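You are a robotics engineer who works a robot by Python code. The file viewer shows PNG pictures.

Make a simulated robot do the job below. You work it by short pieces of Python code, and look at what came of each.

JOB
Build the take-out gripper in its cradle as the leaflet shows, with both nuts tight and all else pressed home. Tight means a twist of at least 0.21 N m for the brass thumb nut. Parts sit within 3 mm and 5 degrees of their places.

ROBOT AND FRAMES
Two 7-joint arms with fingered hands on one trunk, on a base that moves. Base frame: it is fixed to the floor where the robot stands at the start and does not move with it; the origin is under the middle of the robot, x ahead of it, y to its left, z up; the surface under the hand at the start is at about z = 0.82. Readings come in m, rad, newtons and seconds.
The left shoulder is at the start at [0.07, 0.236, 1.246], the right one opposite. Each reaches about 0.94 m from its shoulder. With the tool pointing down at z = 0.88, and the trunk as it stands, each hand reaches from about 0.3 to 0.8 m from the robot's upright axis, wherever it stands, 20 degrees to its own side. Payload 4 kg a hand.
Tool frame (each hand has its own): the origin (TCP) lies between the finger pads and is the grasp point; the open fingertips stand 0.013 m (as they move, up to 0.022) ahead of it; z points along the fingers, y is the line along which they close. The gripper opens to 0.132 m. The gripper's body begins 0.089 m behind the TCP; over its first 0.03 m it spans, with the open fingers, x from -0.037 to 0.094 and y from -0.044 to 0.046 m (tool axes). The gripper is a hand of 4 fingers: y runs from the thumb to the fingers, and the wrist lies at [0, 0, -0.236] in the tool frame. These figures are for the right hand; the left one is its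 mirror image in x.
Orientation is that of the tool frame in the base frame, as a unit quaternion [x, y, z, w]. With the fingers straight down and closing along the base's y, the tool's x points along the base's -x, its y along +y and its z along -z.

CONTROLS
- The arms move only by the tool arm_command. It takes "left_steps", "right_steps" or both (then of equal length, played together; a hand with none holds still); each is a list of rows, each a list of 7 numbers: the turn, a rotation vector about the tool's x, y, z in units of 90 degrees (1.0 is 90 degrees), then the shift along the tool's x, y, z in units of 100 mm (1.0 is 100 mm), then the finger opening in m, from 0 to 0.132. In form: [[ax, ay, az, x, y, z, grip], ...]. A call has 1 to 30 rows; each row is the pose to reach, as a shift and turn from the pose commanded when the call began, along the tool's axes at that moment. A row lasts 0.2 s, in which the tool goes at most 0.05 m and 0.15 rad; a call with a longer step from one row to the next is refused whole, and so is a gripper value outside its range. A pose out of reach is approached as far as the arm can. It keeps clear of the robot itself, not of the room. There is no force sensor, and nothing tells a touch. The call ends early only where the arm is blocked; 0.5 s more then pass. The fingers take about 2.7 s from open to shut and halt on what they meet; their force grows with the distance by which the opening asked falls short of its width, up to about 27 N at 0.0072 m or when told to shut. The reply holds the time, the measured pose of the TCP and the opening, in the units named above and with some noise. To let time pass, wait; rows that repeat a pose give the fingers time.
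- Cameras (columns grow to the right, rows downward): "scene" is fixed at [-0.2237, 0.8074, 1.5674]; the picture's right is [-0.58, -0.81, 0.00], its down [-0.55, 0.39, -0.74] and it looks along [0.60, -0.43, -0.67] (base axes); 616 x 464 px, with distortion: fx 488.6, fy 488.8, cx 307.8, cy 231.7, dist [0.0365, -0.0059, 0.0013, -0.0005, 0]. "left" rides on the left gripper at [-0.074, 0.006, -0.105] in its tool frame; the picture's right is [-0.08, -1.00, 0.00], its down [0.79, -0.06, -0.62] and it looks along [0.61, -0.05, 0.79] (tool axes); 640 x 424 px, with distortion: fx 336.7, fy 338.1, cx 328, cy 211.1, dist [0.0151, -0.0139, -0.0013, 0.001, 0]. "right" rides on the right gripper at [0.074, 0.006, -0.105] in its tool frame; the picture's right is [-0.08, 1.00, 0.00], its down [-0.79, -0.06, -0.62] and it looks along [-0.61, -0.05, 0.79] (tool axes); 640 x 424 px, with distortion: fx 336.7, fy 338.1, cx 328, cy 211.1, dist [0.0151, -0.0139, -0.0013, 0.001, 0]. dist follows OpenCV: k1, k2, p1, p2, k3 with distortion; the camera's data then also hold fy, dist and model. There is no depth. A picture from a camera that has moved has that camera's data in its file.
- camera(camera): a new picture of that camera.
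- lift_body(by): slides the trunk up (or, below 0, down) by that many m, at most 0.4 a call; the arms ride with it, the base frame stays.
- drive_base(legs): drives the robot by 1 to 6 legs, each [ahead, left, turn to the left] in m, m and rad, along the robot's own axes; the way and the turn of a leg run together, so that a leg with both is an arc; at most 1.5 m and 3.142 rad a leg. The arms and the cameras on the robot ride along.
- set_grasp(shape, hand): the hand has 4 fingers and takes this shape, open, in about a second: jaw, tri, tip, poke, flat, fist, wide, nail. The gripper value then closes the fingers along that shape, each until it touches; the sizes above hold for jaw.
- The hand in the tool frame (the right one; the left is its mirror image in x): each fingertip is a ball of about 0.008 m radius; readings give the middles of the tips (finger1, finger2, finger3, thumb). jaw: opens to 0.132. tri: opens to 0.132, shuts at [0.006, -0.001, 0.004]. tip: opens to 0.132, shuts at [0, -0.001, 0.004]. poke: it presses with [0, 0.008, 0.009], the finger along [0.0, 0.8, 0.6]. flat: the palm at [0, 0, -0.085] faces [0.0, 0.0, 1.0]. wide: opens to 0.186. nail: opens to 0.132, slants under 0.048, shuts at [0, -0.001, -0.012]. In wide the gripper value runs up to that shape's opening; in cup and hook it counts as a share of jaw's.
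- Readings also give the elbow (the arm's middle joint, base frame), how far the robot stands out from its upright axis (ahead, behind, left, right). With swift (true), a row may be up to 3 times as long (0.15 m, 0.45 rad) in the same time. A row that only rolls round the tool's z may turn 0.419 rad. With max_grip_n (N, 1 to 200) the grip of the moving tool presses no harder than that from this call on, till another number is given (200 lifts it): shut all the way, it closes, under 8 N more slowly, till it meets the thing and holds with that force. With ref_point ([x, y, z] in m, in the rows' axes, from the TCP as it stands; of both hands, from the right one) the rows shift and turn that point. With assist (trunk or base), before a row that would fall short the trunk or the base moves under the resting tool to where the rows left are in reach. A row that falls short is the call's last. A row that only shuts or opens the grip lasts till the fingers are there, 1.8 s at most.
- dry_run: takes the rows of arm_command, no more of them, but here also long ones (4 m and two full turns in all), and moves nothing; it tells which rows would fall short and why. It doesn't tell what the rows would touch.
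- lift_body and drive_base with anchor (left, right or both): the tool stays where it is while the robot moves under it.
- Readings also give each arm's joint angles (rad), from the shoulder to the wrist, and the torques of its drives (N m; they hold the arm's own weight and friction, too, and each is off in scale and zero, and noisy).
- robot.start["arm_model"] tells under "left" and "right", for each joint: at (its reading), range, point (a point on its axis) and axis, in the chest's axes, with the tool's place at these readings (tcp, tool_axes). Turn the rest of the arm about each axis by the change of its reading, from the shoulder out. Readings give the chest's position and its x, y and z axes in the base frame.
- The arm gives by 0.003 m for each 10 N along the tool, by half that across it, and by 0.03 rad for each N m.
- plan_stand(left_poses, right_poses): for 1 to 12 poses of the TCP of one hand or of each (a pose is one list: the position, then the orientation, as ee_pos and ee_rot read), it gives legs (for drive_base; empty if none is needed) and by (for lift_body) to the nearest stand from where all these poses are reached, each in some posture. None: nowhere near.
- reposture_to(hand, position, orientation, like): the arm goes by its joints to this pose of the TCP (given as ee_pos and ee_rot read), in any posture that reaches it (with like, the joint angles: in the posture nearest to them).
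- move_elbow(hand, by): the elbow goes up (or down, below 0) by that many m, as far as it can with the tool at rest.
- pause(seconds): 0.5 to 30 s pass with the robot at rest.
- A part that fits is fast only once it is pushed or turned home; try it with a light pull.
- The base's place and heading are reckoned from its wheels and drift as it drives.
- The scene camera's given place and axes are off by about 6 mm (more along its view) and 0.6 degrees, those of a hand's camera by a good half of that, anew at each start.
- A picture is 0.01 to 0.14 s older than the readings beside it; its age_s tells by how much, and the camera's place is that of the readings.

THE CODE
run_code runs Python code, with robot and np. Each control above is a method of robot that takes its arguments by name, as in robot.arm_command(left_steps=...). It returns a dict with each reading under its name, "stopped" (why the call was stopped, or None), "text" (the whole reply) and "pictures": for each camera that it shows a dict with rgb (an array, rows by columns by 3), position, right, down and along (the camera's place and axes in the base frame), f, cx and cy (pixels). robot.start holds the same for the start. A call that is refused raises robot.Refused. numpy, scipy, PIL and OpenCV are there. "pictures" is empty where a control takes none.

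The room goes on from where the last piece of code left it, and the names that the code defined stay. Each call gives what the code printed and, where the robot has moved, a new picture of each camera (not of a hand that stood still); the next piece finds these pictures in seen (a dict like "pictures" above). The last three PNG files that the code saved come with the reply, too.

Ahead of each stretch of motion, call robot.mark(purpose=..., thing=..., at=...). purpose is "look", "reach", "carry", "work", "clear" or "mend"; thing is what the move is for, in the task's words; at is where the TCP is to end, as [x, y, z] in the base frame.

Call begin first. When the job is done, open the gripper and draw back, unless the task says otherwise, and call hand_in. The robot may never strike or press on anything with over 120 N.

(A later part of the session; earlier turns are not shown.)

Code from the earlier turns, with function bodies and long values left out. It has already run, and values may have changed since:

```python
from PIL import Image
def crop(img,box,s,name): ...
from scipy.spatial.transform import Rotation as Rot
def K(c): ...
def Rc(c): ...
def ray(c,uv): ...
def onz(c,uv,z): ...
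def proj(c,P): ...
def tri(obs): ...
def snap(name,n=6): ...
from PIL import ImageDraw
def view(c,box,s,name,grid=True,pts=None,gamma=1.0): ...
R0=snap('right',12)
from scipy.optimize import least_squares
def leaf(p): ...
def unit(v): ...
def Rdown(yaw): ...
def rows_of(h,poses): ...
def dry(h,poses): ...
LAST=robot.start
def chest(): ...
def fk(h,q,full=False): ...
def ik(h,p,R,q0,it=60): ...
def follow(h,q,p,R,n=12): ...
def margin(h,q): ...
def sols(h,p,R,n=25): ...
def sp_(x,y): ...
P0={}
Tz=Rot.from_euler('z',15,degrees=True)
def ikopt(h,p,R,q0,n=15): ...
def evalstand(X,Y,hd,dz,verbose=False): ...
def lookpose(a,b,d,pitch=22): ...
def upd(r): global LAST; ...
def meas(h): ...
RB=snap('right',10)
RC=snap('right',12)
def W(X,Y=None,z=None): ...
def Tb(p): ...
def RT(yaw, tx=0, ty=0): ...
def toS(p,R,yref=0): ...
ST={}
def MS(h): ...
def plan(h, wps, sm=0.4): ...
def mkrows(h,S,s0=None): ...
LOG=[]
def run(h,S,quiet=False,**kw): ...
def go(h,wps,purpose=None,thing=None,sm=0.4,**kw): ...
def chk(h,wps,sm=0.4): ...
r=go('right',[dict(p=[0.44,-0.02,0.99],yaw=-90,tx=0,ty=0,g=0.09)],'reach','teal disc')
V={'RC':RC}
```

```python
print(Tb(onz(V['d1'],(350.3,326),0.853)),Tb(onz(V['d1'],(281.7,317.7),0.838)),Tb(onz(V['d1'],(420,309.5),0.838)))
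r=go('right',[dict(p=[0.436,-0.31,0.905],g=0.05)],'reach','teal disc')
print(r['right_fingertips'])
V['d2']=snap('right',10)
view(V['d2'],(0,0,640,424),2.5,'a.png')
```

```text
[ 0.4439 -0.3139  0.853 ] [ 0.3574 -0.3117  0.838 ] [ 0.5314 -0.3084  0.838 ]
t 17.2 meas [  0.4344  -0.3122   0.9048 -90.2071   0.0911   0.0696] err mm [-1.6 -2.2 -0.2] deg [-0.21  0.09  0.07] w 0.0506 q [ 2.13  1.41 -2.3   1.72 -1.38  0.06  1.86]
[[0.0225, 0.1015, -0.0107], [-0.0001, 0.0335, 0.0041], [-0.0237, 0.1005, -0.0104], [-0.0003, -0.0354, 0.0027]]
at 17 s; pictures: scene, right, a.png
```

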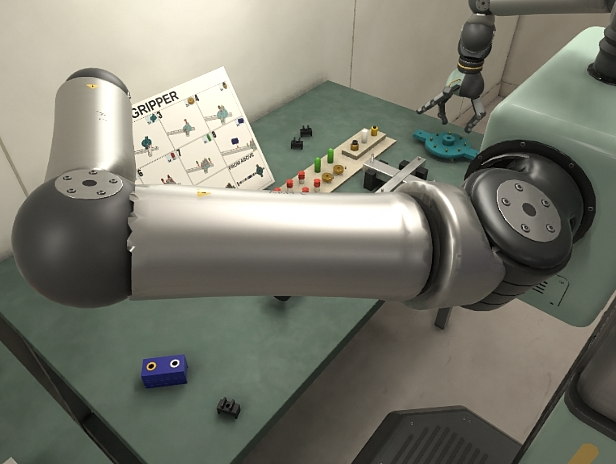

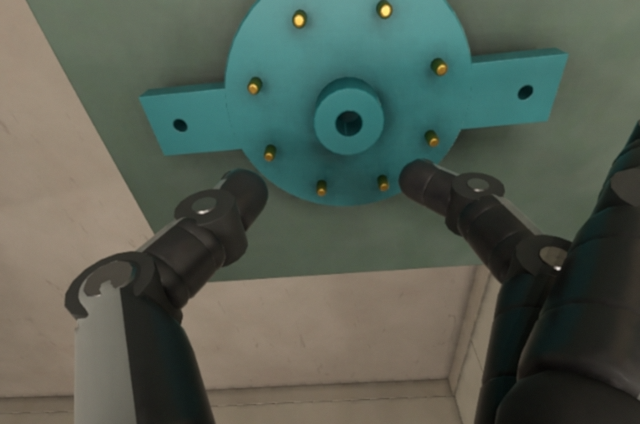

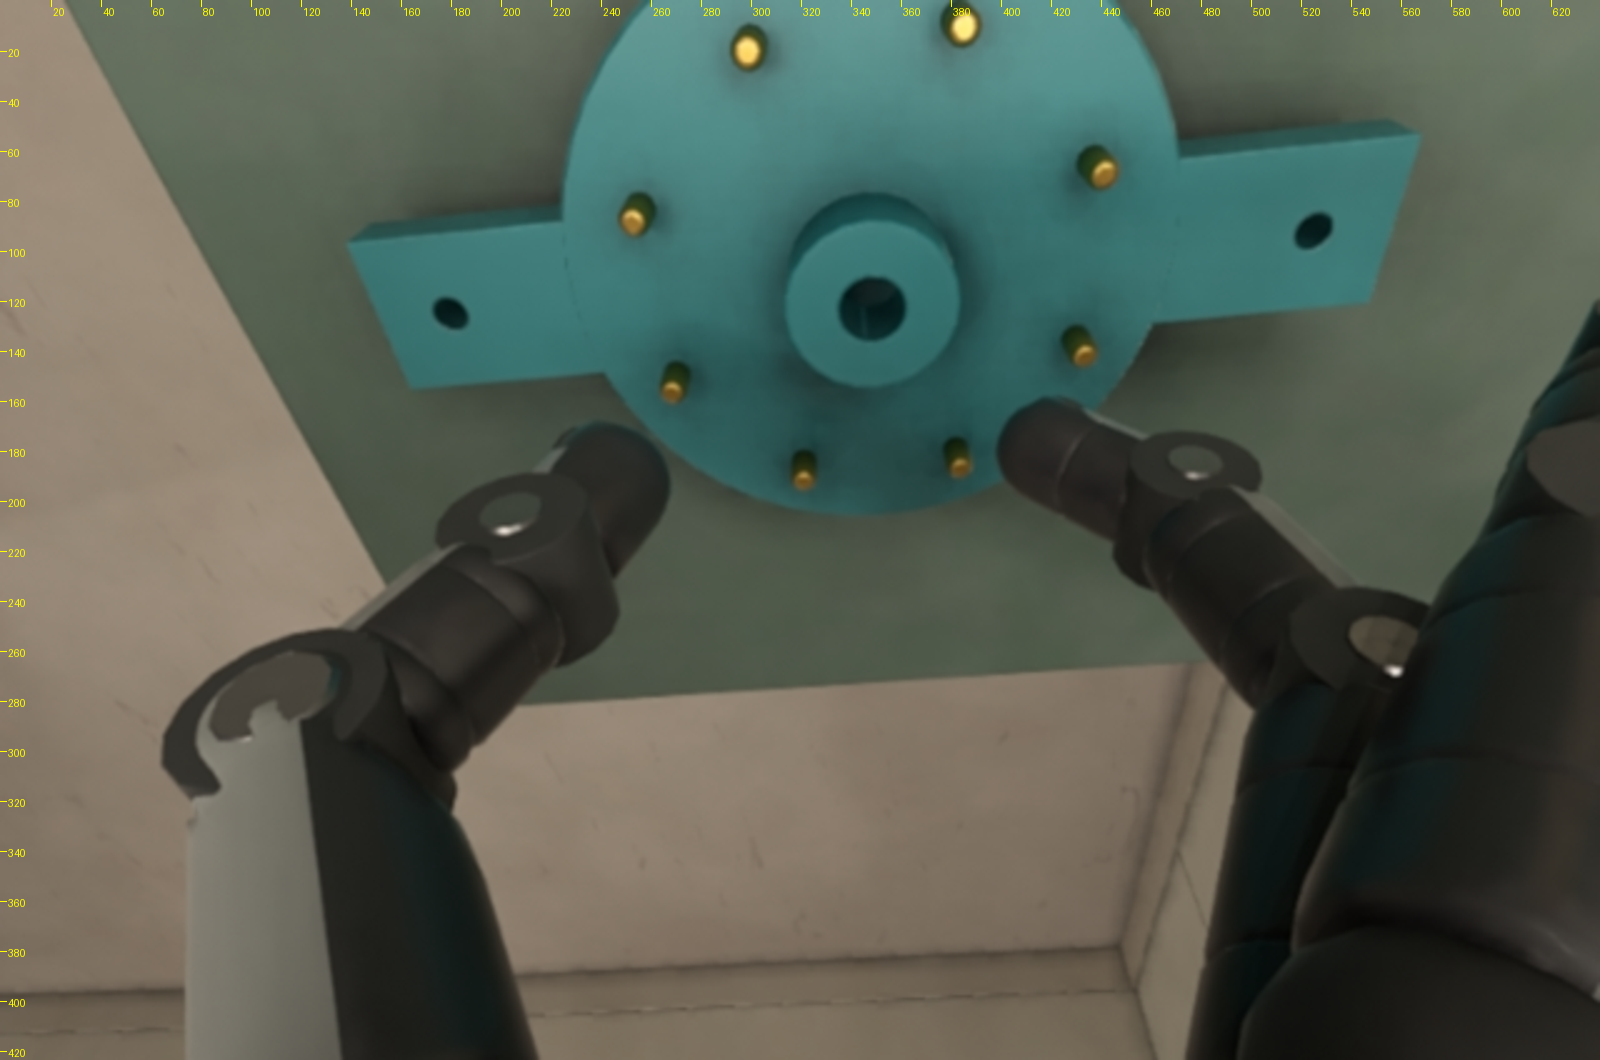

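```python
from scipy import ndimage as ndi
def blob(c,uv,r,ch=None,up=4,frac=0.5):
    img=c['rgb'].astype(float); g=img.mean(2) if ch is None else img@np.array(ch,float)
    u0,v0=int(round(uv[0])),int(round(uv[1]));R_=int(r*1.8)+2
    xs=u0+np.arange(-R_*up,R_*up+1)/up;ys=v0+np.arange(-R_*up,R_*up+1)/up
    X,Y=np.meshgrid(xs,ys);G=ndi.map_coordinates(g,[Y,X],order=3,mode='nearest')
    d=np.hypot(X-uv[0],Y-uv[1]);ci=np.median(G[d<r*0.6]);bg=np.median(G[(d>r*1.25)&(d<r*1.7)])
    m=((G-bg)/(ci-bg)>frac)&(d<r*1.7);lab,n=ndi.label(m);k=np.bincount(lab[(d<r*.6)&m]).argmax();m=ndi.binary_fill_holes(lab==k)
    return np.array([X[m].mean(),Y[m].mean()])
def sheet(items,name,half=12,s=10,cols=6,gamma=1):
    ims=[]
    for lab,c,uv in items:
        uv=np.atleast_2d(uv);u,v=np.round(uv[0]).astype(int);im=view(c,(u-half,v-half,u+half+1,v+half+1),s,None,grid=False,pts=uv,gamma=gamma)
        ImageDraw.Draw(im).text((2,2),'%s %.1f %.1f'%(lab,uv[0][0],uv[0][1]),fill=(255,255,0));ims.append(im)
    w=ims[0].width+2;out=Image.new('RGB',(w*min(cols,len(ims)),w*((len(ims)-1)//cols+1)))
    for i,im in enumerate(ims): out.paste(im,(w*(i%cols),w*(i//cols)))
    out.save(name)
OB={}
def ob(v,n,uv,sig=0.4): OB[(v,n)]=(np.array(uv,float),sig)
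d1,d2=V['d1'],V['d2']
ob('d1','dH',blob(d1,(350.3,326),4));ob('d1','dN',blob(d1,(281.7,317.7),2.5));ob('d1','dF',blob(d1,(420,309.5),2.5))
ob('d2','dH',blob(d2,(348.4,123),13));ob('d2','dN',blob(d2,(179.7,124.7),7));ob('d2','dF',blob(d2,(525,91.7),7.5))
for i,(a,b) in enumerate(zip([(333,299),(363.4,297),(385,308.7),(385,325.5),(365.6,338),(338.5,339.5),(317.6,329.5),(314.3,313.3)],[(298,19.5),(384.3,9.5),(441,68.3),(433,141.3),(383,186),(320.4,191),(268,156),(252.3,87.7)])):
    ob('d1','dp%d'%i,blob(d1,a,1.6,[1,0,0]),0.7);ob('d2','dp%d'%i,blob(d2,b,4.3,[1,0,0]),0.6)
ob('d1','nut2',blob(d1,(566.5,52.5),5));ob('RC','nut2',blob(RC,(197,89),3))
ob('d1','b1',(566.3,189.5),.7);ob('RC','b1',(112,121.3),.7)
ob('d1','studF',(470.3,144.7));ob('RC','studF',(110.7,23.5),.7)
ob('d1','cF1',(483,98.3),.6);ob('RC','cF1',(150.5,32.7),.6);ob('RC','cF2',(114.7,36.3),.6);ob('d1','cF2',(475.5,146.3),1.5)
ob('d1','rk1',(591.7,145.3),.7);ob('RC','rk1',(149.5,130.5),.7);ob('d1','rk2',(528.7,150.5),.7);ob('RC','rk2',(131.7,90.3),.7)
ob('d1','tpin',(541.7,86.3),.5);ob('RC','tpin',(177,85),.7)
sheet([(v+' '+n,V[v],uv) for (v,n),(uv,s) in OB.items() if not n.startswith('dp')]+[('studN',d1,(202.7,168.3)),('peg7',d1,(341.3,236))],'a.png',half=14,s=8)
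```

```text
at 17 s; pictures: a.png
```

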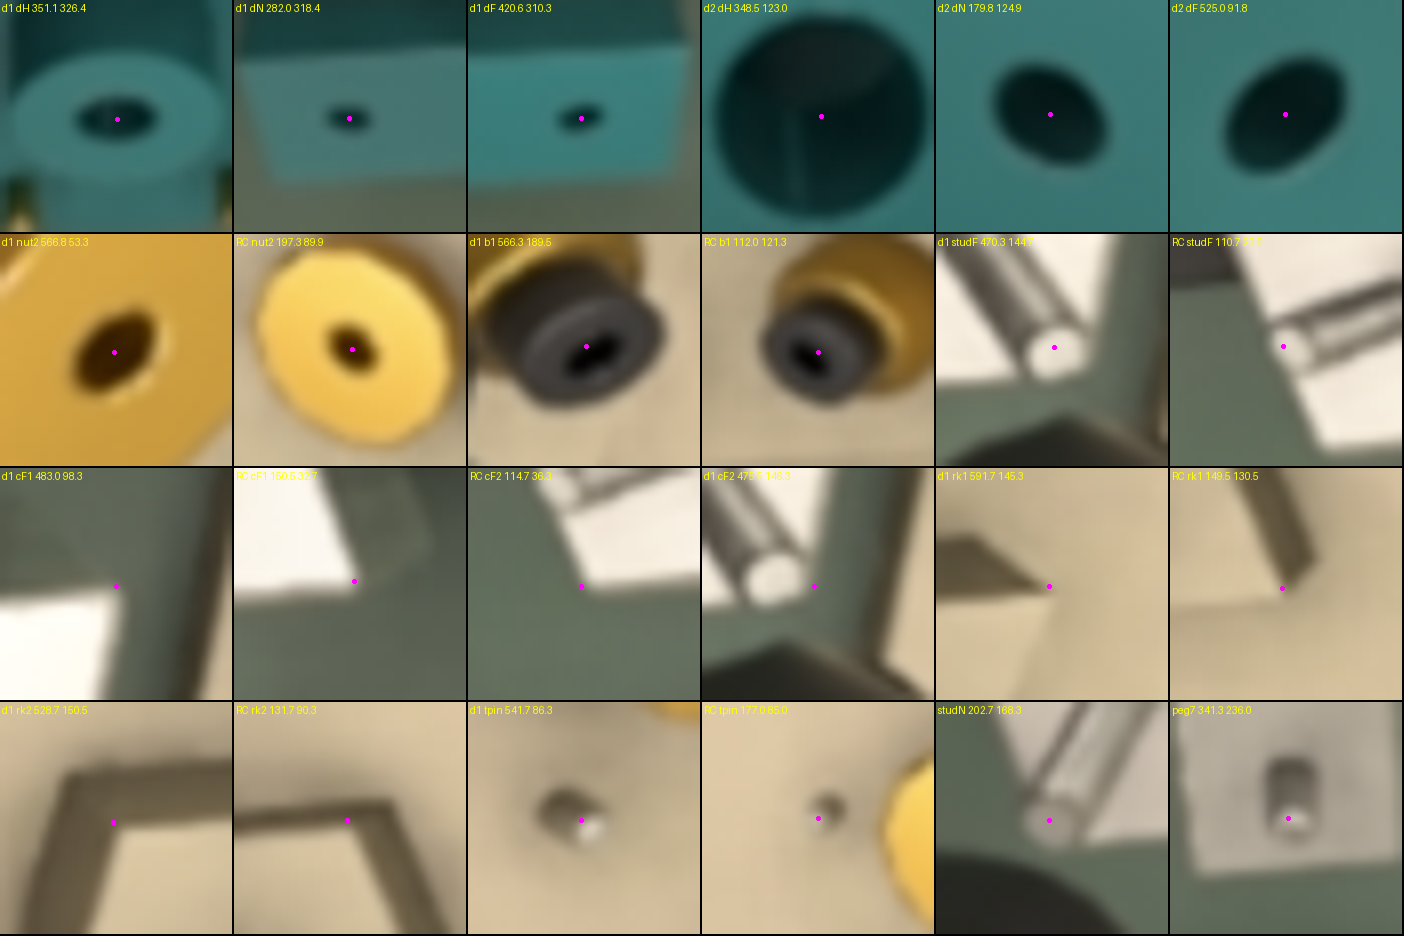

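```python
ob('d1','b1',(566.9,190.4),.5);ob('RC','b1',(111.3,122.0),.5)
ob('d1','studF',(470.4,145.3));ob('RC','studF',(111.4,23.7),.6)
ob('d1','cF1',(483.4,98.8),.5);ob('RC','cF1',(150.9,33.5),.5);ob('RC','cF2',(115.4,36.8),.5);OB.pop(('d1','cF2'));OB.pop(('RC','cF2'))
ob('d1','rk1',(592.2,146),.7);ob('RC','rk1',(150,131),.7);ob('d1','rk2',(529.3,151.1),.5);ob('RC','rk2',(132.2,90.7),.5)
ob('d1','tpin',(542.8,87.3),.5);ob('RC','tpin',(177,85.8),1)
for c,(p,R) in [(V['d1'],(W(LOG[0][3][:3]),RT(*LOG[0][3][3:]))),(V['d2'],(W(LOG[1][3][:3]),RT(*LOG[1][3][3:]))),(RC,(np.array([0.5018,0.272,1.1272]),Rot.from_quat([-0.136,0.991,-0.001,-0.002]))),(RB,(np.array([0.5369,0.0899,1.1282]),Rot.from_quat([-0.068,0.998,0,-0.001]))),(R0,(np.array([0.551,-0.0934,1.1262]),Rot.from_quat([0,1,0,0])))]:
    print(R.inv().apply(c['position']-p),np.degrees((R.inv()*Rot.from_matrix(Rc(c))).as_euler('xyz')))
```

```text
[ 0.0737  0.0058 -0.105 ] [-38.0282   0.0875  94.395 ]
[ 0.0738  0.006  -0.1041] [-38.0184  -0.094   94.2759]
[ 0.0738  0.0056 -0.1044] [-38.282   -0.0719  94.5836]
[ 0.0745  0.0066 -0.1036] [-38.135   -0.2038  94.3162]
[ 0.0737  0.0059 -0.106 ] [-38.0717  -0.0147  94.4891]
at 17 s; pictures: none, as the robot has not moved
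```

```python
MR={'right':Rot.from_euler('xyz',[-38.10,-0.06,94.42],degrees=True)}
Mx=np.diag([-1,1,1.]);MR['left']=Rot.from_matrix(Mx@MR['right'].as_matrix()@Mx)
MP={'right':np.array([0.0739,0.006,-0.1047]),'left':np.array([-0.0739,0.006,-0.1047])}
print(MR['left'].as_matrix().T)
def toolof(c,h):
    R=Rot.from_matrix(Rc(c))*MR[h].inv(); return c['position']-R.apply(MP[h]),R
CAL={'right':np.zeros(6),'left':np.zeros(6)}
VH={}
def corr(c,h='right',cal=None,dv=None):
    cal=CAL[h] if cal is None else cal
    p,R=toolof(c,h)
    if dv is not None: p=p+dv[:3];R=Rot.from_rotvec(dv[3:])*R
    M=(R*Rot.from_rotvec(cal[3:])*MR[h]).as_matrix();o=dict(c)
    o['position']=p+R.apply(MP[h]+cal[:3]);o['right'],o['down'],o['along']=M.T;return o
def fproj(pos,M,P,c):
    Q=(np.atleast_2d(P)-pos)@M;x=Q[:,0]/Q[:,2];y=Q[:,1]/Q[:,2];k1,k2,p1,p2,_=c['dist'];r2=x*x+y*y;f=1+k1*r2+k2*r2*r2
    return np.c_[c['f']*(x*f+2*p1*x*y+p2*(r2+2*x*x))+c['cx'],c['fy']*(y*f+p1*(r2+2*y*y)+2*p2*x*y)+c['cy']]
PT={};DV={};EXTRA=[]
def BA(sp=0.0003,sr=0.05,verbose=True):
    cnt={}
    for v,n in OB: cnt.setdefault(n,[]).append(v)
    names=[n for n in cnt if len(cnt[n])>1];views=sorted({v for v,n in OB if n in names})
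    hh={v:VH.get(v,'right') for v in views};tl={v:toolof(V[v],hh[v]) for v in views}
    X0=[tri([(corr(V[v],hh[v]),OB[(v,n)][0]) for v in cnt[n]])[0] for n in names]
    idx={v:[i for i,n in enumerate(names) if (v,n) in OB] for v in views}
    uvs={v:np.array([OB[(v,names[i])][0] for i in idx[v]]) for v in views};sg={v:np.array([OB[(v,names[i])][1] for i in idx[v]]) for v in views}
    nv=len(views)
    def res(x,ret=False):
        cal={'right':x[:6],'left':x[6:12]};dv=x[12:12+6*nv].reshape(-1,6);X=x[12+6*nv:].reshape(-1,3);out=[];e={}
        for j,v in enumerate(views):
            h=hh[v];p,R=tl[v];R=Rot.from_rotvec(dv[j,3:])*R;M=(R*Rot.from_rotvec(cal[h][3:])*MR[h]).as_matrix()
            d=fproj(p+dv[j,:3]+R.apply(MP[h]+cal[h][:3]),M,X[idx[v]],V[v])-uvs[v];e[v]=d;out.append((d/sg[v][:,None]).ravel())
        if ret: return e
        for h in cal: out+= [cal[h][:3]/0.003,cal[h][3:]/np.radians(.35)]
        out+=[dv[:,:3].ravel()/sp,dv[:,3:].ravel()/np.radians(sr)]
        D=dict(zip(names,X))
        for f in EXTRA: out.append(np.atleast_1d(f(D,cal)))
        return np.concatenate(out)
    r=least_squares(res,np.r_[CAL['right'],CAL['left'],np.zeros(6*nv),np.ravel(X0)],x_scale=0.001,loss='soft_l1',f_scale=2,max_nfev=30)
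    x=r.x;CAL['right']=x[:6];CAL['left']=x[6:12];sd=np.sqrt(np.diag(np.linalg.inv(r.jac.T@r.jac)))
    for j,v in enumerate(views): DV[v]=x[12+6*j:18+6*j]
    for i,n in enumerate(names): PT[n]=Tb(x[12+6*nv+3*i:15+6*nv+3*i])
    if verbose:
        for h,o in (('right',0),('left',6)): print(h,'cal mm',(CAL[h][:3]*1e3).round(2),'deg',np.degrees(CAL[h][3:]).round(2),'sd',(sd[o:o+3]*1e3).round(2),np.degrees(sd[o+3:o+6]).round(2))
        e=res(x,True)
        for v in views: print(v,'rms',np.sqrt((e[v]**2).mean()).round(2),'dv',(DV[v][:3]*1e3).round(2),np.degrees(DV[v][3:]).round(2),[(names[i],d.round(1).tolist()) for i,d in zip(idx[v],e[v]) if np.abs(d).max()>1.0])
    return names
def CV(v): return corr(V[v],VH.get(v,'right'),dv=DV.get(v))
for n in BA(): print(n,PT[n])
```

```text
[[-0.0771 -0.997  -0.001 ]
 [ 0.7846 -0.06   -0.617 ]
 [ 0.6151 -0.0484  0.7869]]
right cal mm [-1.69 -0.29 -0.01] deg [-0.06 -0.31  0.02] sd [1.49 1.34 3.  ] [0.2  0.14 0.12]
left cal mm [ 0.  0. -0.] deg [0. 0. 0.] sd [3. 3. 3.] [0.35 0.35 0.35]
RC rms 0.04 dv [ 0.01  0.01 -0.01] [ 0. -0.  0.] []
d1 rms 0.06 dv [-0.01 -0.02  0.02] [-0.  0. -0.] []
d2 rms 0.02 dv [ 0.    0.01 -0.02] [ 0. -0. -0.] []
dH [ 0.4447 -0.3045  0.8637]
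dN [ 0.3595 -0.3061  0.8469]
dF [ 0.5297 -0.3031  0.8471]
dp0 [ 0.4267 -0.2632  0.8557]
dp1 [ 0.4613 -0.2628  0.8549]
dp2 [ 0.4863 -0.2868  0.8549]
dp3 [ 0.4867 -0.3213  0.8553]
dp4 [ 0.4627 -0.3458  0.8561]
dp5 [ 0.4281 -0.3466  0.8559]
dp6 [ 0.4031 -0.3228  0.8555]
dp7 [ 0.4027 -0.2879  0.8561]
nut2 [ 0.6036 -0.0206  0.8457]
b1 [ 0.6248 -0.1192  0.8697]
studF [ 0.5247 -0.0515  0.907 ]
cF1 [ 0.5388 -0.0343  0.8792]
rk1 [ 0.6484 -0.0939  0.8464]
rk2 [ 0.5993 -0.0946  0.846 ]
tpin [ 0.6005 -0.0466  0.8356]
at 17 s; pictures: none, as the robot has not moved
```

```python
def edgepts(c,uv,r,a0,a1,n=25,w=6,ch=None):
    g=c['rgb'].astype(float);out=[]
    for a in np.radians(np.linspace(a0,a1,n)):
        t=np.arange(r-w,r+w,0.1);xs=uv[0]+t*np.cos(a);ys=uv[1]+t*np.sin(a)
        pr=np.stack([ndi.map_coordinates(g[:,:,k],[ys,xs],order=1) for k in range(3)],1)
        d=np.linalg.norm(ndi.gaussian_filter1d(pr,6,axis=0,order=1,mode='nearest'),axis=1);i=d.argmax();out.append([xs[i],ys[i]])
    return np.array(out)
def cone(c,pts):
    d=ray(c,pts)
    for k in range(3):
        a=np.linalg.lstsq(d,np.ones(len(d)),rcond=None)[0];e=np.arccos(np.clip(d@unit(a),-1,1));ang=np.median(e);keep=np.abs(e-ang)<max(2*np.std(e),.0008);d=d[keep]
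    return unit(a),e.mean(),np.std(e)*337
FT=[('d2',(420,181),22,100,260,[-0.0001,0.0335,0.0041]),('d2',(241,194),26,-110,40,[-0.0003,-0.0354,0.0027]),('d1',(471,177),22.5,110,270,[0,0.0525,0.0056]),('d1',(190,197),27,-110,30,[0.0002,-0.0541,0.0032]),('RC',(138,202),28,-110,20,[-0.0001,-0.0756,0.0042])]
items=[];FO=[]
for v,uv,r_,a0,a1,t in FT:
    c=V[v];e=edgepts(c,uv,r_,a0,a1);a,ang,sd=cone(c,e);p,R=toolof(c,'right');cc=proj(c,c['position']+a)
    dist=np.linalg.norm(np.array(t)-MP['right'])
    print(v,cc,proj(c,p+R.apply(t)),'radius mm',1e3*dist*np.sin(ang),sd);items.append((v,c,np.r_[[cc],e]));FO.append((R.inv().apply(a),np.array(t),ang))
sheet(items,'a.png',half=36,s=4,cols=5,gamma=.6)
```

```text
d2 [419.1978 179.6484] [414.3809 183.0984] radius mm 7.784714068725559 0.24877920927029515
d2 [242.0898 193.9288] [237.6668 196.8227] radius mm 9.828404189763136 0.190025737295678
d1 [470.9978 175.3613] [463.6127 177.4627] radius mm 8.011760691554194 0.21437173985384628
d1 [191.5547 197.1452] [190.9893 197.9474] radius mm 9.710554986644553 0.10350504328451164
RC [137.3614 202.8266] [139.4936 200.3435] radius mm 10.870078401605735 0.34539102277071354
at 17 s; pictures: a.png
```

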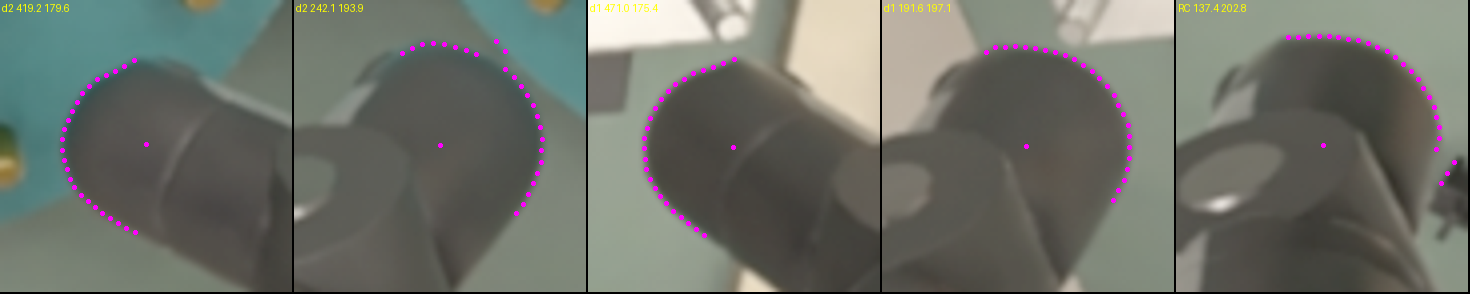

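```python
def ftres(D,cal):
    c=cal['right'];out=[]
    for a,t,ang in FO:
        d=Rot.from_rotvec(c[3:]).apply(a);v=t-(MP['right']+c[:3]);out.append((v-d*(v@d))/0.0006)
    return np.concatenate(out)
EXTRA[:]=[ftres]
for n in BA(): print(n,PT[n])
print(ftres(None,CAL).reshape(-1,3)*.6)
def ont(c,uv,z): return Tb(onz(c,uv,z))
def pj(c,P): return proj(c,W(P))
def circ(P,r,n=24): a=np.linspace(0,2*np.pi,n,endpoint=False); return np.array(P)+np.c_[r*np.cos(a),r*np.sin(a),0*a]
c=CV('d2');zt=PT['dN'][2]
print('hub r',np.linalg.norm(ont(c,edgepts(V['d2'],(348.5,120.5),34,-20,200,12),PT['dH'][2])-PT['dH'],axis=1))
print('bore r',np.linalg.norm(ont(c,edgepts(V['d2'],(348.5,123),13,0,330,12,4),PT['dH'][2])-PT['dH'],axis=1))
print('hole r',np.linalg.norm(ont(c,edgepts(V['d2'],(525,91.8),7.5,0,330,12,3),zt)-PT['dF'],axis=1))
print('rim',np.linalg.norm((ont(c,[(348,205),(226,60),(465,30)],zt)-PT['dH'])[:,:2],axis=1))
print('ear',ont(c,[(567.5,52.5),(547,120),(138.5,96),(164,154.5)],zt))
for z in [0.834,0.836,0.838,0.84]: print(z,ont(c,[(555,47),(147,88.5)],z))
c=CV('d1')
print('studN',ont(c,(203.2,168.7),PT['studF'][2]),'bases',ont(c,[(214,149),(457,127)],PT['cF1'][2]),'corners',ont(c,[(186.7,128),(483.4,98.8)],PT['cF1'][2]))
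print('studF r',np.linalg.norm(ont(c,edgepts(V['d1'],(470.4,145.3),3.6,0,330,12,2),PT['studF'][2])-PT['studF'],axis=1))
view(V['d1'],(180,80,500,260),5,'a.png')
```

```text
right cal mm [-1.45 -1.9   2.29] deg [-0.25 -0.28  0.12] sd [0.56 0.43 0.68] [0.1  0.13 0.09]
left cal mm [-0. -0.  0.] deg [-0.  0. -0.] sd [3. 3. 3.] [0.35 0.35 0.35]
RC rms 0.1 dv [-0.02  0.02 -0.01] [ 0.   -0.   -0.01] []
d1 rms 0.07 dv [ 0.07 -0.02  0.05] [-0.01 -0.    0.01] []
d2 rms 0.03 dv [-0.04  0.   -0.04] [ 0. -0. -0.] []
dH [ 0.4434 -0.3042  0.8612]
dN [ 0.3582 -0.3057  0.8442]
dF [ 0.5285 -0.3029  0.8449]
dp0 [ 0.4255 -0.2629  0.8532]
dp1 [ 0.4601 -0.2625  0.8525]
dp2 [ 0.4851 -0.2865  0.8525]
dp3 [ 0.4855 -0.3211  0.853 ]
dp4 [ 0.4614 -0.3456  0.8537]
dp5 [ 0.4267 -0.3464  0.8533]
dp6 [ 0.4017 -0.3225  0.8529]
dp7 [ 0.4015 -0.2876  0.8535]
nut2 [ 0.6022 -0.0202  0.8449]
b1 [ 0.623  -0.1184  0.8688]
studF [ 0.5238 -0.0516  0.9045]
cF1 [ 0.5378 -0.0341  0.8773]
rk1 [ 0.6464 -0.093   0.846 ]
rk2 [ 0.5979 -0.0939  0.8451]
tpin [ 0.5991 -0.0461  0.8348]
[[-0.3829  0.2784 -0.3345]
 [-0.3564 -1.0098 -0.6116]
 [ 0.0941 -0.2246  0.1646]
 [-0.0114  0.025   0.006 ]
 [ 0.7292  0.5364  0.9127]]
hub r [0.0158 0.0158 0.0157 0.0157 0.0158 0.0158 0.0161 0.0159 0.016  0.0158 0.0158 0.0159]
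bore r [0.006  0.0061 0.0062 0.0063 0.0063 0.0062 0.0061 0.006  0.0059 0.0059 0.006  0.006 ]
hole r [0.0039 0.0039 0.0039 0.004  0.0038 0.0034 0.003  0.0029 0.0029 0.003  0.0033 0.0037]
rim [0.0596 0.0599 0.0605]
ear [[ 0.5431 -0.2869  0.8442]
 [ 0.544  -0.3187  0.8442]
 [ 0.3436 -0.2899  0.8442]
 [ 0.3438 -0.3215  0.8442]]
0.834 [[ 0.5428 -0.2869  0.834 ]
 [ 0.3435 -0.2897  0.834 ]]
0.836 [[ 0.5416 -0.2863  0.836 ]
 [ 0.3446 -0.2891  0.836 ]]
0.838 [[ 0.5404 -0.2858  0.838 ]
 [ 0.3457 -0.2885  0.838 ]]
0.84 [[ 0.5392 -0.2852  0.84  ]
 [ 0.3468 -0.2879  0.84  ]]
studN [ 0.3562 -0.0537  0.9045] bases [[ 0.3559 -0.054   0.8773]
 [ 0.524  -0.052   0.8773]] corners [[ 0.3422 -0.0372  0.8773]
 [ 0.5378 -0.034   0.8773]]
studF r [0.0022 0.0026 0.0021 0.0021 0.0021 0.0018 0.002  0.0022 0.002  0.002  0.002  0.0019]
at 17 s; pictures: a.png
```

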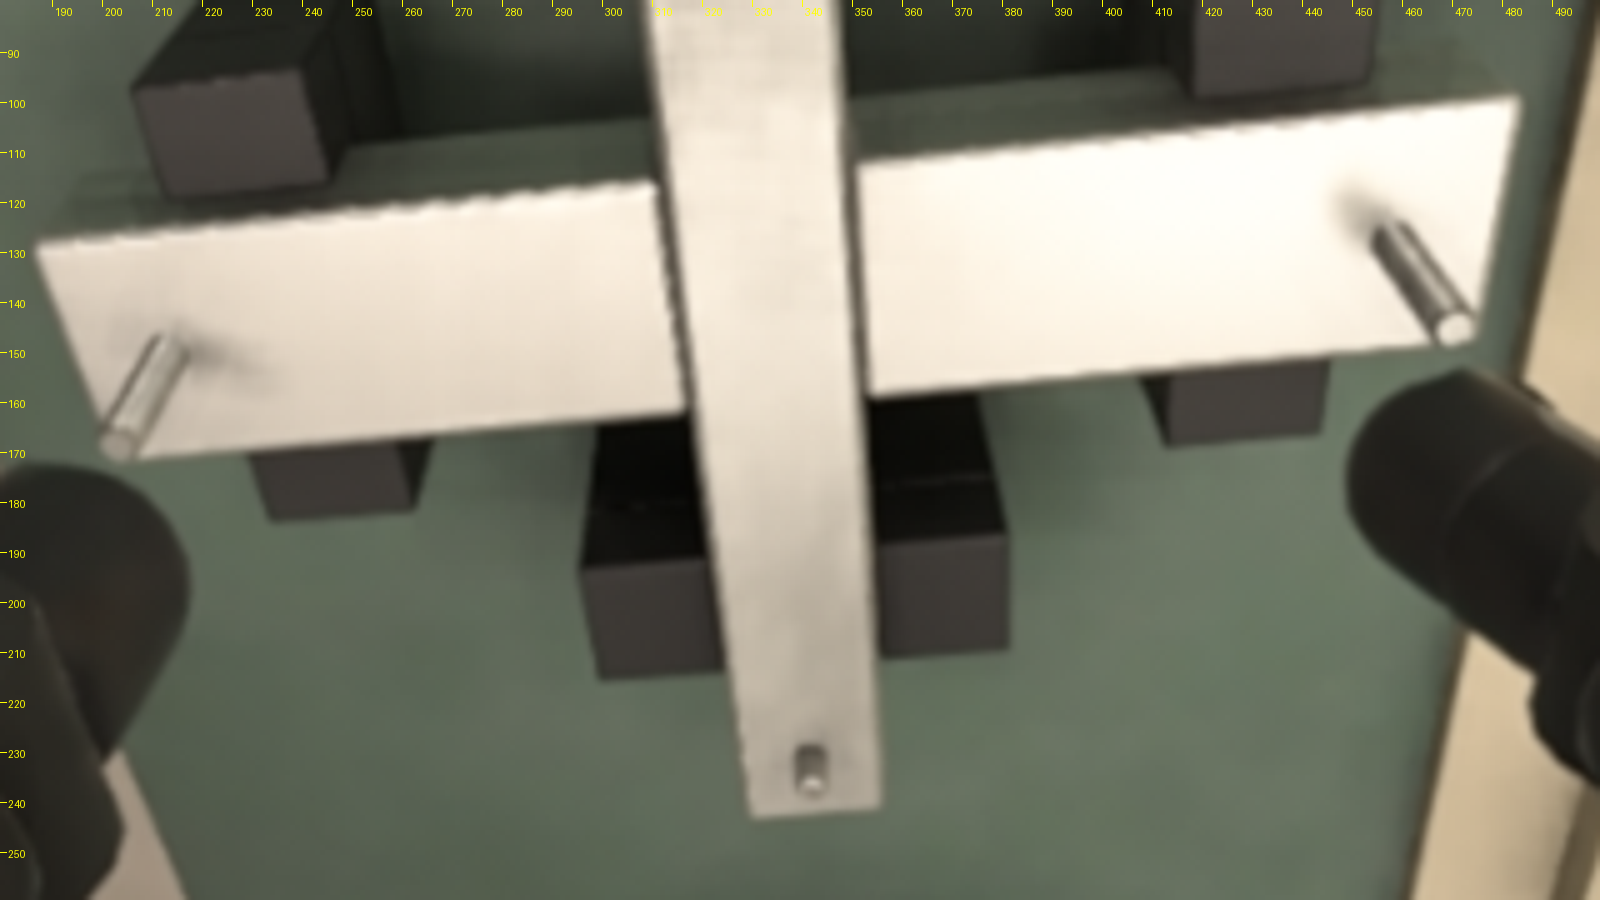

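```python
def MC(h):
    c=robot.camera(camera=h)['pictures'][h]; return toS(*toolof(c,h),ST[h][3])
print(MC('right'),toS(*toolof(V['d1'],'right'),-90))
ST['right'][:6]=MC('right')
def run(h,S,quiet=False,**kw):
    for i in range(0,len(S),30):
        r=upd(robot.arm_command(**{h+'_steps':mkrows(h,S[i:i+30])},**kw))
        ST[h]=np.array(S[i:i+30][-1]).copy();m=MS(h);mc=MC(h)
        LOG.append((h,r['t'],ST[h].copy(),m,r[h+'_gripper_width'],np.array(r[h+'_joint torques']),np.array(r[h+'_joint angles']),mc))
        if r.get('stopped'): print(r['text']); raise RuntimeError('stopped')
    if not quiet:
        e=m-ST[h][:6];ec=mc-ST[h][:6]
        print('t',r['t'],'cmd',ST[h].round(4),'| err rd',(e[:3]*1e3).round(1),e[3:].round(2),'cam',(ec[:3]*1e3).round(1),ec[3:].round(2),'w',r[h+'_gripper_width'],'\n    q',np.round(r[h+'_joint angles'],2),'tau',np.array(r[h+'_joint torques']))
    return r
r=go('right',[dict(X=0.4434,Y=-0.3042,z=0.878,yaw=-89.2,tx=0,ty=0,g=0.044,v=0.1),dict(z=0.8602,v=0.06)],'reach','teal disc')
print(r['right_fingertips'])
V['d3']=snap('right',8)
view(V['d3'],(60,60,620,300),2.8,'a.png',gamma=.7)
```

```text
[  0.4345  -0.3121   0.9041 -90.063    0.0636   0.1537] [  0.4399  -0.0204   0.9885 -90.1823   0.0832   0.1508]
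t 18.7 cmd [  0.4434  -0.3042   0.8602 -89.2      0.       0.       0.044 ] | err rd [ 0.9 -1.   1. ] [-0.11  0.23 -0.11] cam [2.2 0.8 0.3] [-0.1   0.04 -0.02] w 0.044 
    q [ 2.02  1.35 -2.32  1.69 -1.25  0.05  1.88] tau [13.57 -7.16  8.88  0.28 -0.02 -0.37  0.15]
[[0.0227, 0.1015, -0.0127], [0.0, 0.0305, 0.0044], [-0.0228, 0.1018, -0.0112], [0.0001, -0.032, 0.0038]]
at 19 s; pictures: scene, right, a.png
```

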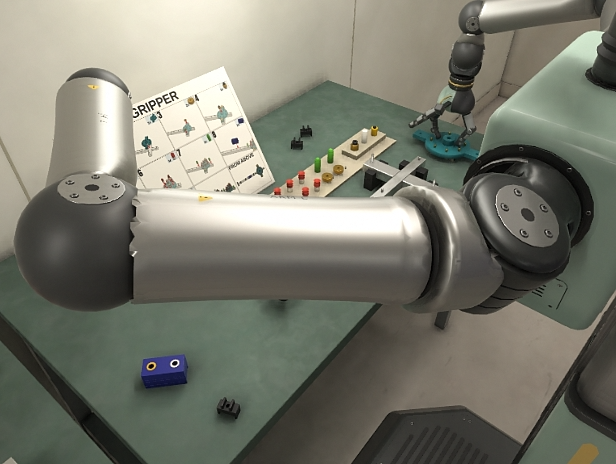

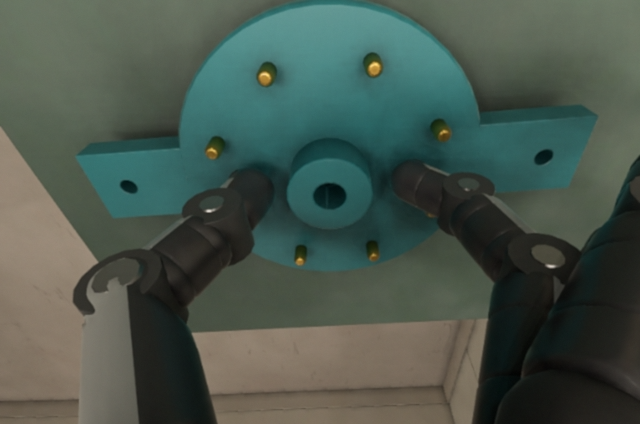

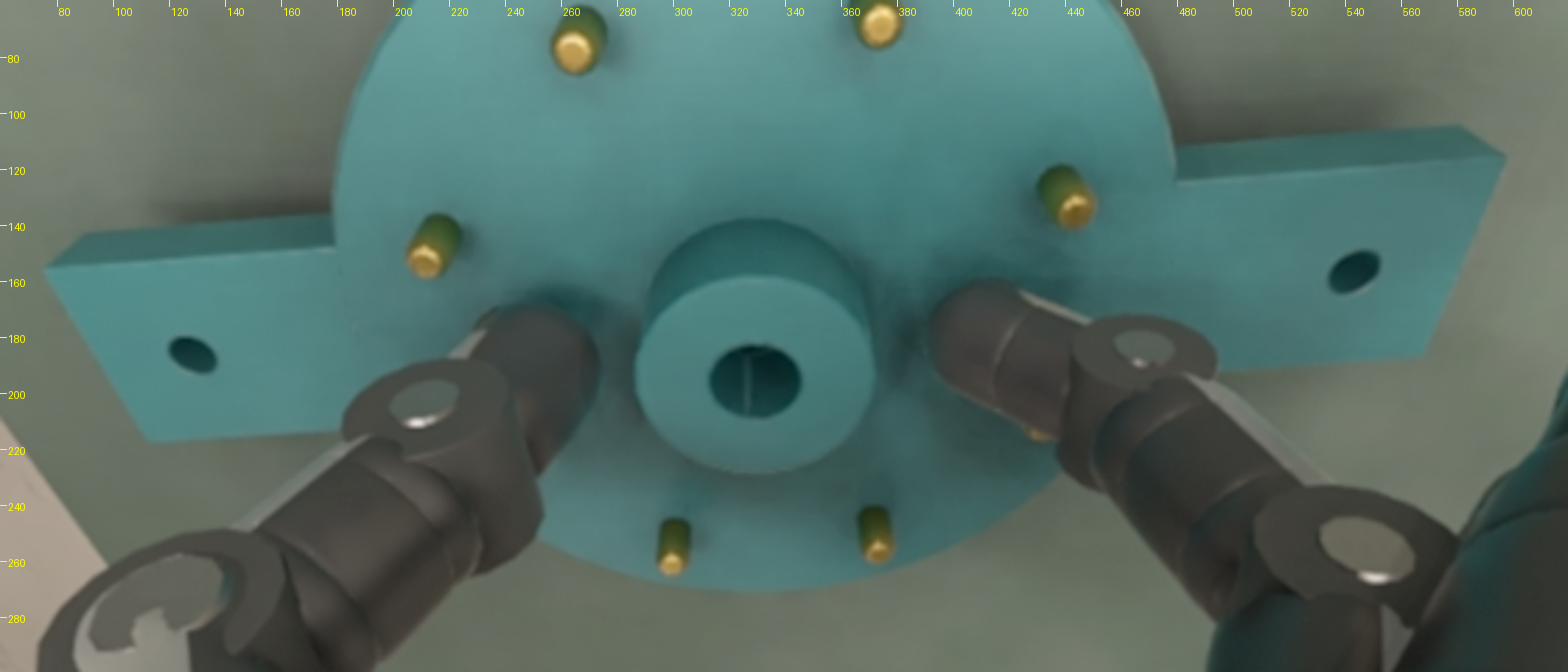

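```python
a8=np.radians([112.5,67.5,22.5,-22.5,-67.5,-112.5,-157.5,157.5])
DM={'dH':[0,0,0.016],'dN':[-0.085,0,0],'dF':[0.085,0,0]}
for i,a in enumerate(a8): DM['dp%d'%i]=[0.045*np.cos(a),0.045*np.sin(a),0.0085]
def toolcam(h):
    c=dict(V['d1']);cal=CAL[h];M=(Rot.from_rotvec(cal[3:])*MR[h]).as_matrix();c['position']=MP[h]+cal[:3];c['right'],c['down'],c['along']=M.T;return c
def autoobs(v,names,pred,ret=False):
    c=V[v];out={}
    for n,uv in zip(names,pred):
        try:
            if n=='dH': b=blob(c,uv,15)
            elif n in('dN','dF'): b=blob(c,uv,7.5)
            else: b=blob(c,uv,5,[1,0,0])
            out[n]=b
        except Exception as e: print('fail',n)
    return out
nm=['dH','dN','dF','dp0','dp1','dp2','dp4','dp5','dp7']
o3=autoobs('d3',nm,[(329,195),(128,186),(543,156),(264,77),(373.5,67.5),(443,134),(372.5,255),(299.5,260),(211,152)])
for n in o3: ob('d3',n,o3[n],.6 if 'p' in n else .4)
def discpose(o):
    c=toolcam('right');nm=list(o);M=np.array([DM[n] for n in nm]);uv=np.array([o[n] for n in nm])
    B=Rot.from_matrix(np.array([[0,1,0],[1,0,0],[0,0,-1.]]))
    r=least_squares(lambda x:(proj(c,(Rot.from_rotvec(x[3:])*B).apply(M)+x[:3])-uv).ravel(),[0,0,.015,0,0,0],x_scale=.001)
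    print('disc in tool mm',(r.x[:3]*1e3).round(2),'deg',np.degrees(r.x[3:]).round(2),'rms',np.sqrt((r.fun**2).mean()).round(2));return r.x[:3],Rot.from_rotvec(r.x[3:])*B
ob('d1','studN',(203.2,168.7))
BA(sp=.0005,sr=.1)
for v in ['d1','d2','d3']: discpose({n:OB[(vv,n)][0] for vv,n in OB if vv==v and n in DM})
for n in ['dH','dN','dF','studF','cF1','nut2']: print(n,PT[n])
```

```text
right cal mm [-1.49 -2.12  2.19] deg [-0.3  -0.24  0.07] sd [0.57 0.48 0.68] [0.13 0.15 0.13]
left cal mm [ 0. -0.  0.] deg [ 0. -0. -0.] sd [3. 3. 3.] [0.35 0.35 0.35]
RC rms 0.1 dv [-0.03  0.01 -0.  ] [-0.01 -0.01 -0.02] []
d1 rms 0.11 dv [0.15 0.01 0.11] [-0.02  0.    0.04] []
d2 rms 0.12 dv [ 0.49  0.15 -0.14] [ 0.   -0.01 -0.02] []
d3 rms 0.13 dv [-0.68 -0.17  0.02] [ 0.01 -0.01  0.02] []
disc in tool mm [-283.15    4.42  142.73] deg [ 0.   -0.41 -1.08] rms 0.19
disc in tool mm [ 7.89  8.87 58.88] deg [-0.09 -0.35 -1.02] rms 0.15
disc in tool mm [-0.61 -0.83 15.57] deg [-0.04 -0.33 -0.23] rms 0.49
dH [ 0.444  -0.3042  0.861 ]
dN [ 0.3588 -0.3056  0.8441]
dF [ 0.5291 -0.3029  0.8448]
studF [ 0.5236 -0.0509  0.9055]
cF1 [ 0.5375 -0.0334  0.8785]
nut2 [ 0.6017 -0.0195  0.8462]
at 19 s; pictures: none, as the robot has not moved
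```

```python
def grip(h,g,purpose=None,thing=None,**kw):
    s=ST[h].copy();s[6]=g
    if purpose: robot.mark(purpose=purpose,thing=thing,at=[float(x) for x in W(s[:3])])
    return run(h,np.array([s]),**kw)
r=grip('right',0.022);print(r['right_fingertips'])
V['d4']=snap('right',6)
nm=['dH','dN','dF','dp0','dp1','dp2','dp4','dp5','dp7']
o4=autoobs('d4',nm,[o3[n] for n in nm]);discpose(o4)
assert 0.026<r['right_gripper_width']<0.034
r=go('right',[dict(dz=0.025,v=0.08),dict(z=0.95,Y=-0.27,v=0.18),dict(X=0.44,Y=-0.075,z=0.95),dict(Y=-0.054,z=0.943,v=0.1)],'carry','teal disc')
V['d5']=snap('right',8)
view(V['d5'],(40,20,620,280),2.7,'a.png',gamma=.8)
```

```text
t 20.7 cmd [  0.4434  -0.3042   0.8602 -89.2      0.       0.       0.022 ] | err rd [ 0.9 -1.2  0.7] [-0.11  0.16 -0.02] cam [2.1 0.5 0. ] [-0.08  0.1  -0.01] w 0.0271 
    q [ 2.02  1.36 -2.32  1.69 -1.25  0.05  1.88] tau [13.47 -8.2   9.1   0.32 -0.06 -0.17  0.19]
[[0.0226, 0.0843, 0.0001], [0.0001, 0.0211, 0.0046], [-0.0233, 0.0814, 0.0022], [0.0003, -0.0234, 0.0029]]
disc in tool mm [-1.45  0.04 15.23] deg [-0.24 -0.99  0.28] rms 0.78
t 24.2 cmd [  0.44   -0.054   0.943 -89.2     0.      0.      0.022] | err rd [1.9 0.6 0.2] [-0.11  0.07 -0.09] cam [0.5 1.  0.2] [-0.14  0.16 -0.07] w 0.0267 
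    q [ 2.09  0.94 -2.18  2.17 -1.26  0.14  2.73] tau [16.94 -4.3   9.4  -1.05  0.01 -0.45  0.13]
at 24 s; pictures: scene, right, a.png
```

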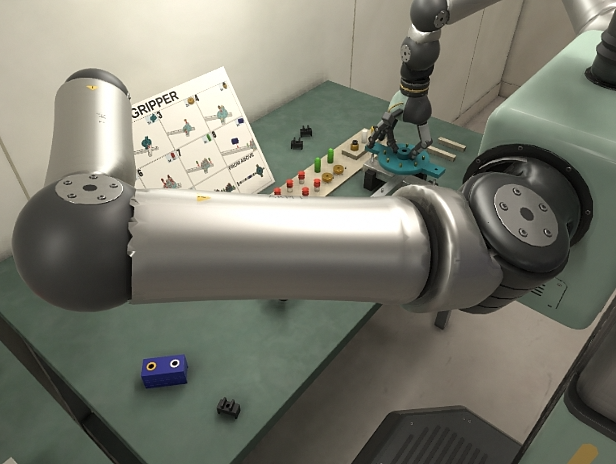

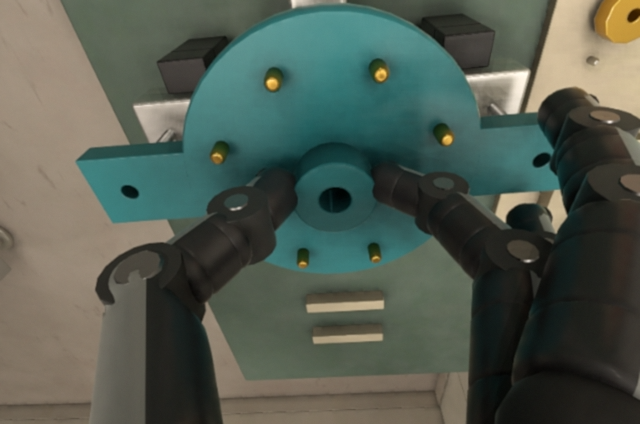

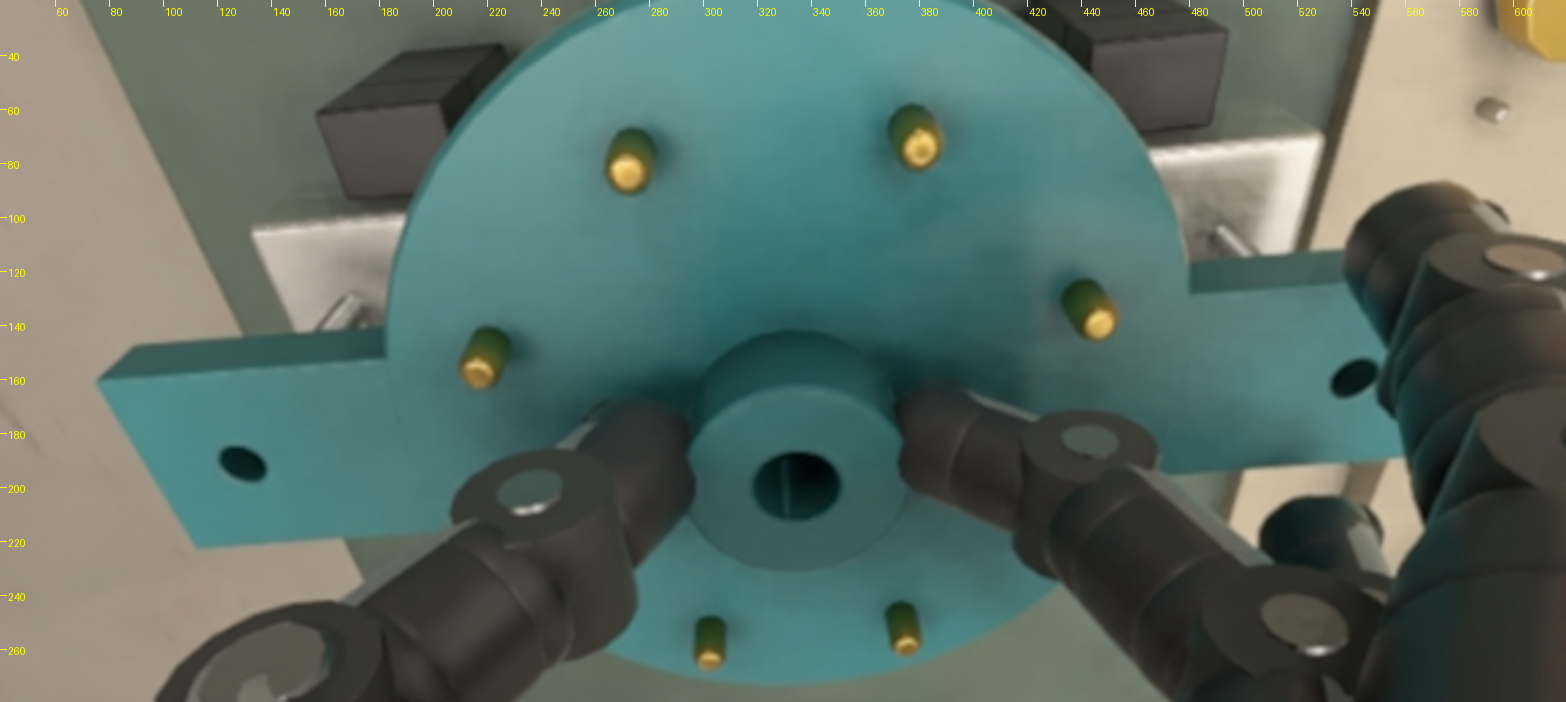

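```python
print(LAST['right_fingertips'])
o5=autoobs('d5',nm,[(334.5,199),(129,191),(540.5,159),(272,82.5),(380.3,73.7),(446.5,138.5),(375.3,257.7),(302.3,263),(216.3,157.3)]);o5['dF']=blob(V['d5'],(540.5,159),6.2)
dp,dR=discpose(o5)
c=toolcam('right');print({n:(proj(c,dR.apply(DM[n])+dp)-o5[n]).round(1) for n in o5})
print(o4)
it=[(n,V['d5'],o5[n]) for n in o5]+[('cN1',V['d5'],(132.3,104.7)),('cF1',V['d5'],(529.3,68.5)),('tpin',V['d5'],(594.5,61.7)),('cN1',V['d1'],(186.7,128.3)),('sN',V['d5'],(168,133)),('sF',V['d5'],(493,107)),('b',V['d5'],(156.3,61)),('b',V['d5'],(494,30.3)),('b',V['d1'],(205.7,96.7))]
sheet(it,'a.png',half=14,s=8)
```

```text
[[0.0232, 0.077, 0.0042], [0.0001, 0.0211, 0.0046], [-0.0228, 0.0781, 0.0038], [-0.0005, -0.0229, 0.0034]]
disc in tool mm [-2.48  0.52 15.4 ] deg [1.57 0.12 0.52] rms 0.23
{'dH': array([-0.1, -0.2]), 'dN': array([-0.3,  0.3]), 'dF': array([0.2, 0.4]), 'dp0': array([0.1, 0.1]), 'dp1': array([-0., -0.]), 'dp2': array([-0.4, -0.1]), 'dp4': array([0.3, 0.1]), 'dp5': array([ 0.2, -0.4]), 'dp7': array([ 0.1, -0.2])}
{'dH': array([332.7206, 198.2334]), 'dN': array([130.3876, 186.0814]), 'dF': array([544.7369, 161.6621]), 'dp0': array([268.274 ,  78.9382]), 'dp1': array([377.4897,  69.7523]), 'dp2': array([446.6317, 135.3448]), 'dp4': array([374.4033, 259.0298]), 'dp5': array([300.5091, 262.9506]), 'dp7': array([214.7448, 153.8615])}
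at 24 s; pictures: a.png
```

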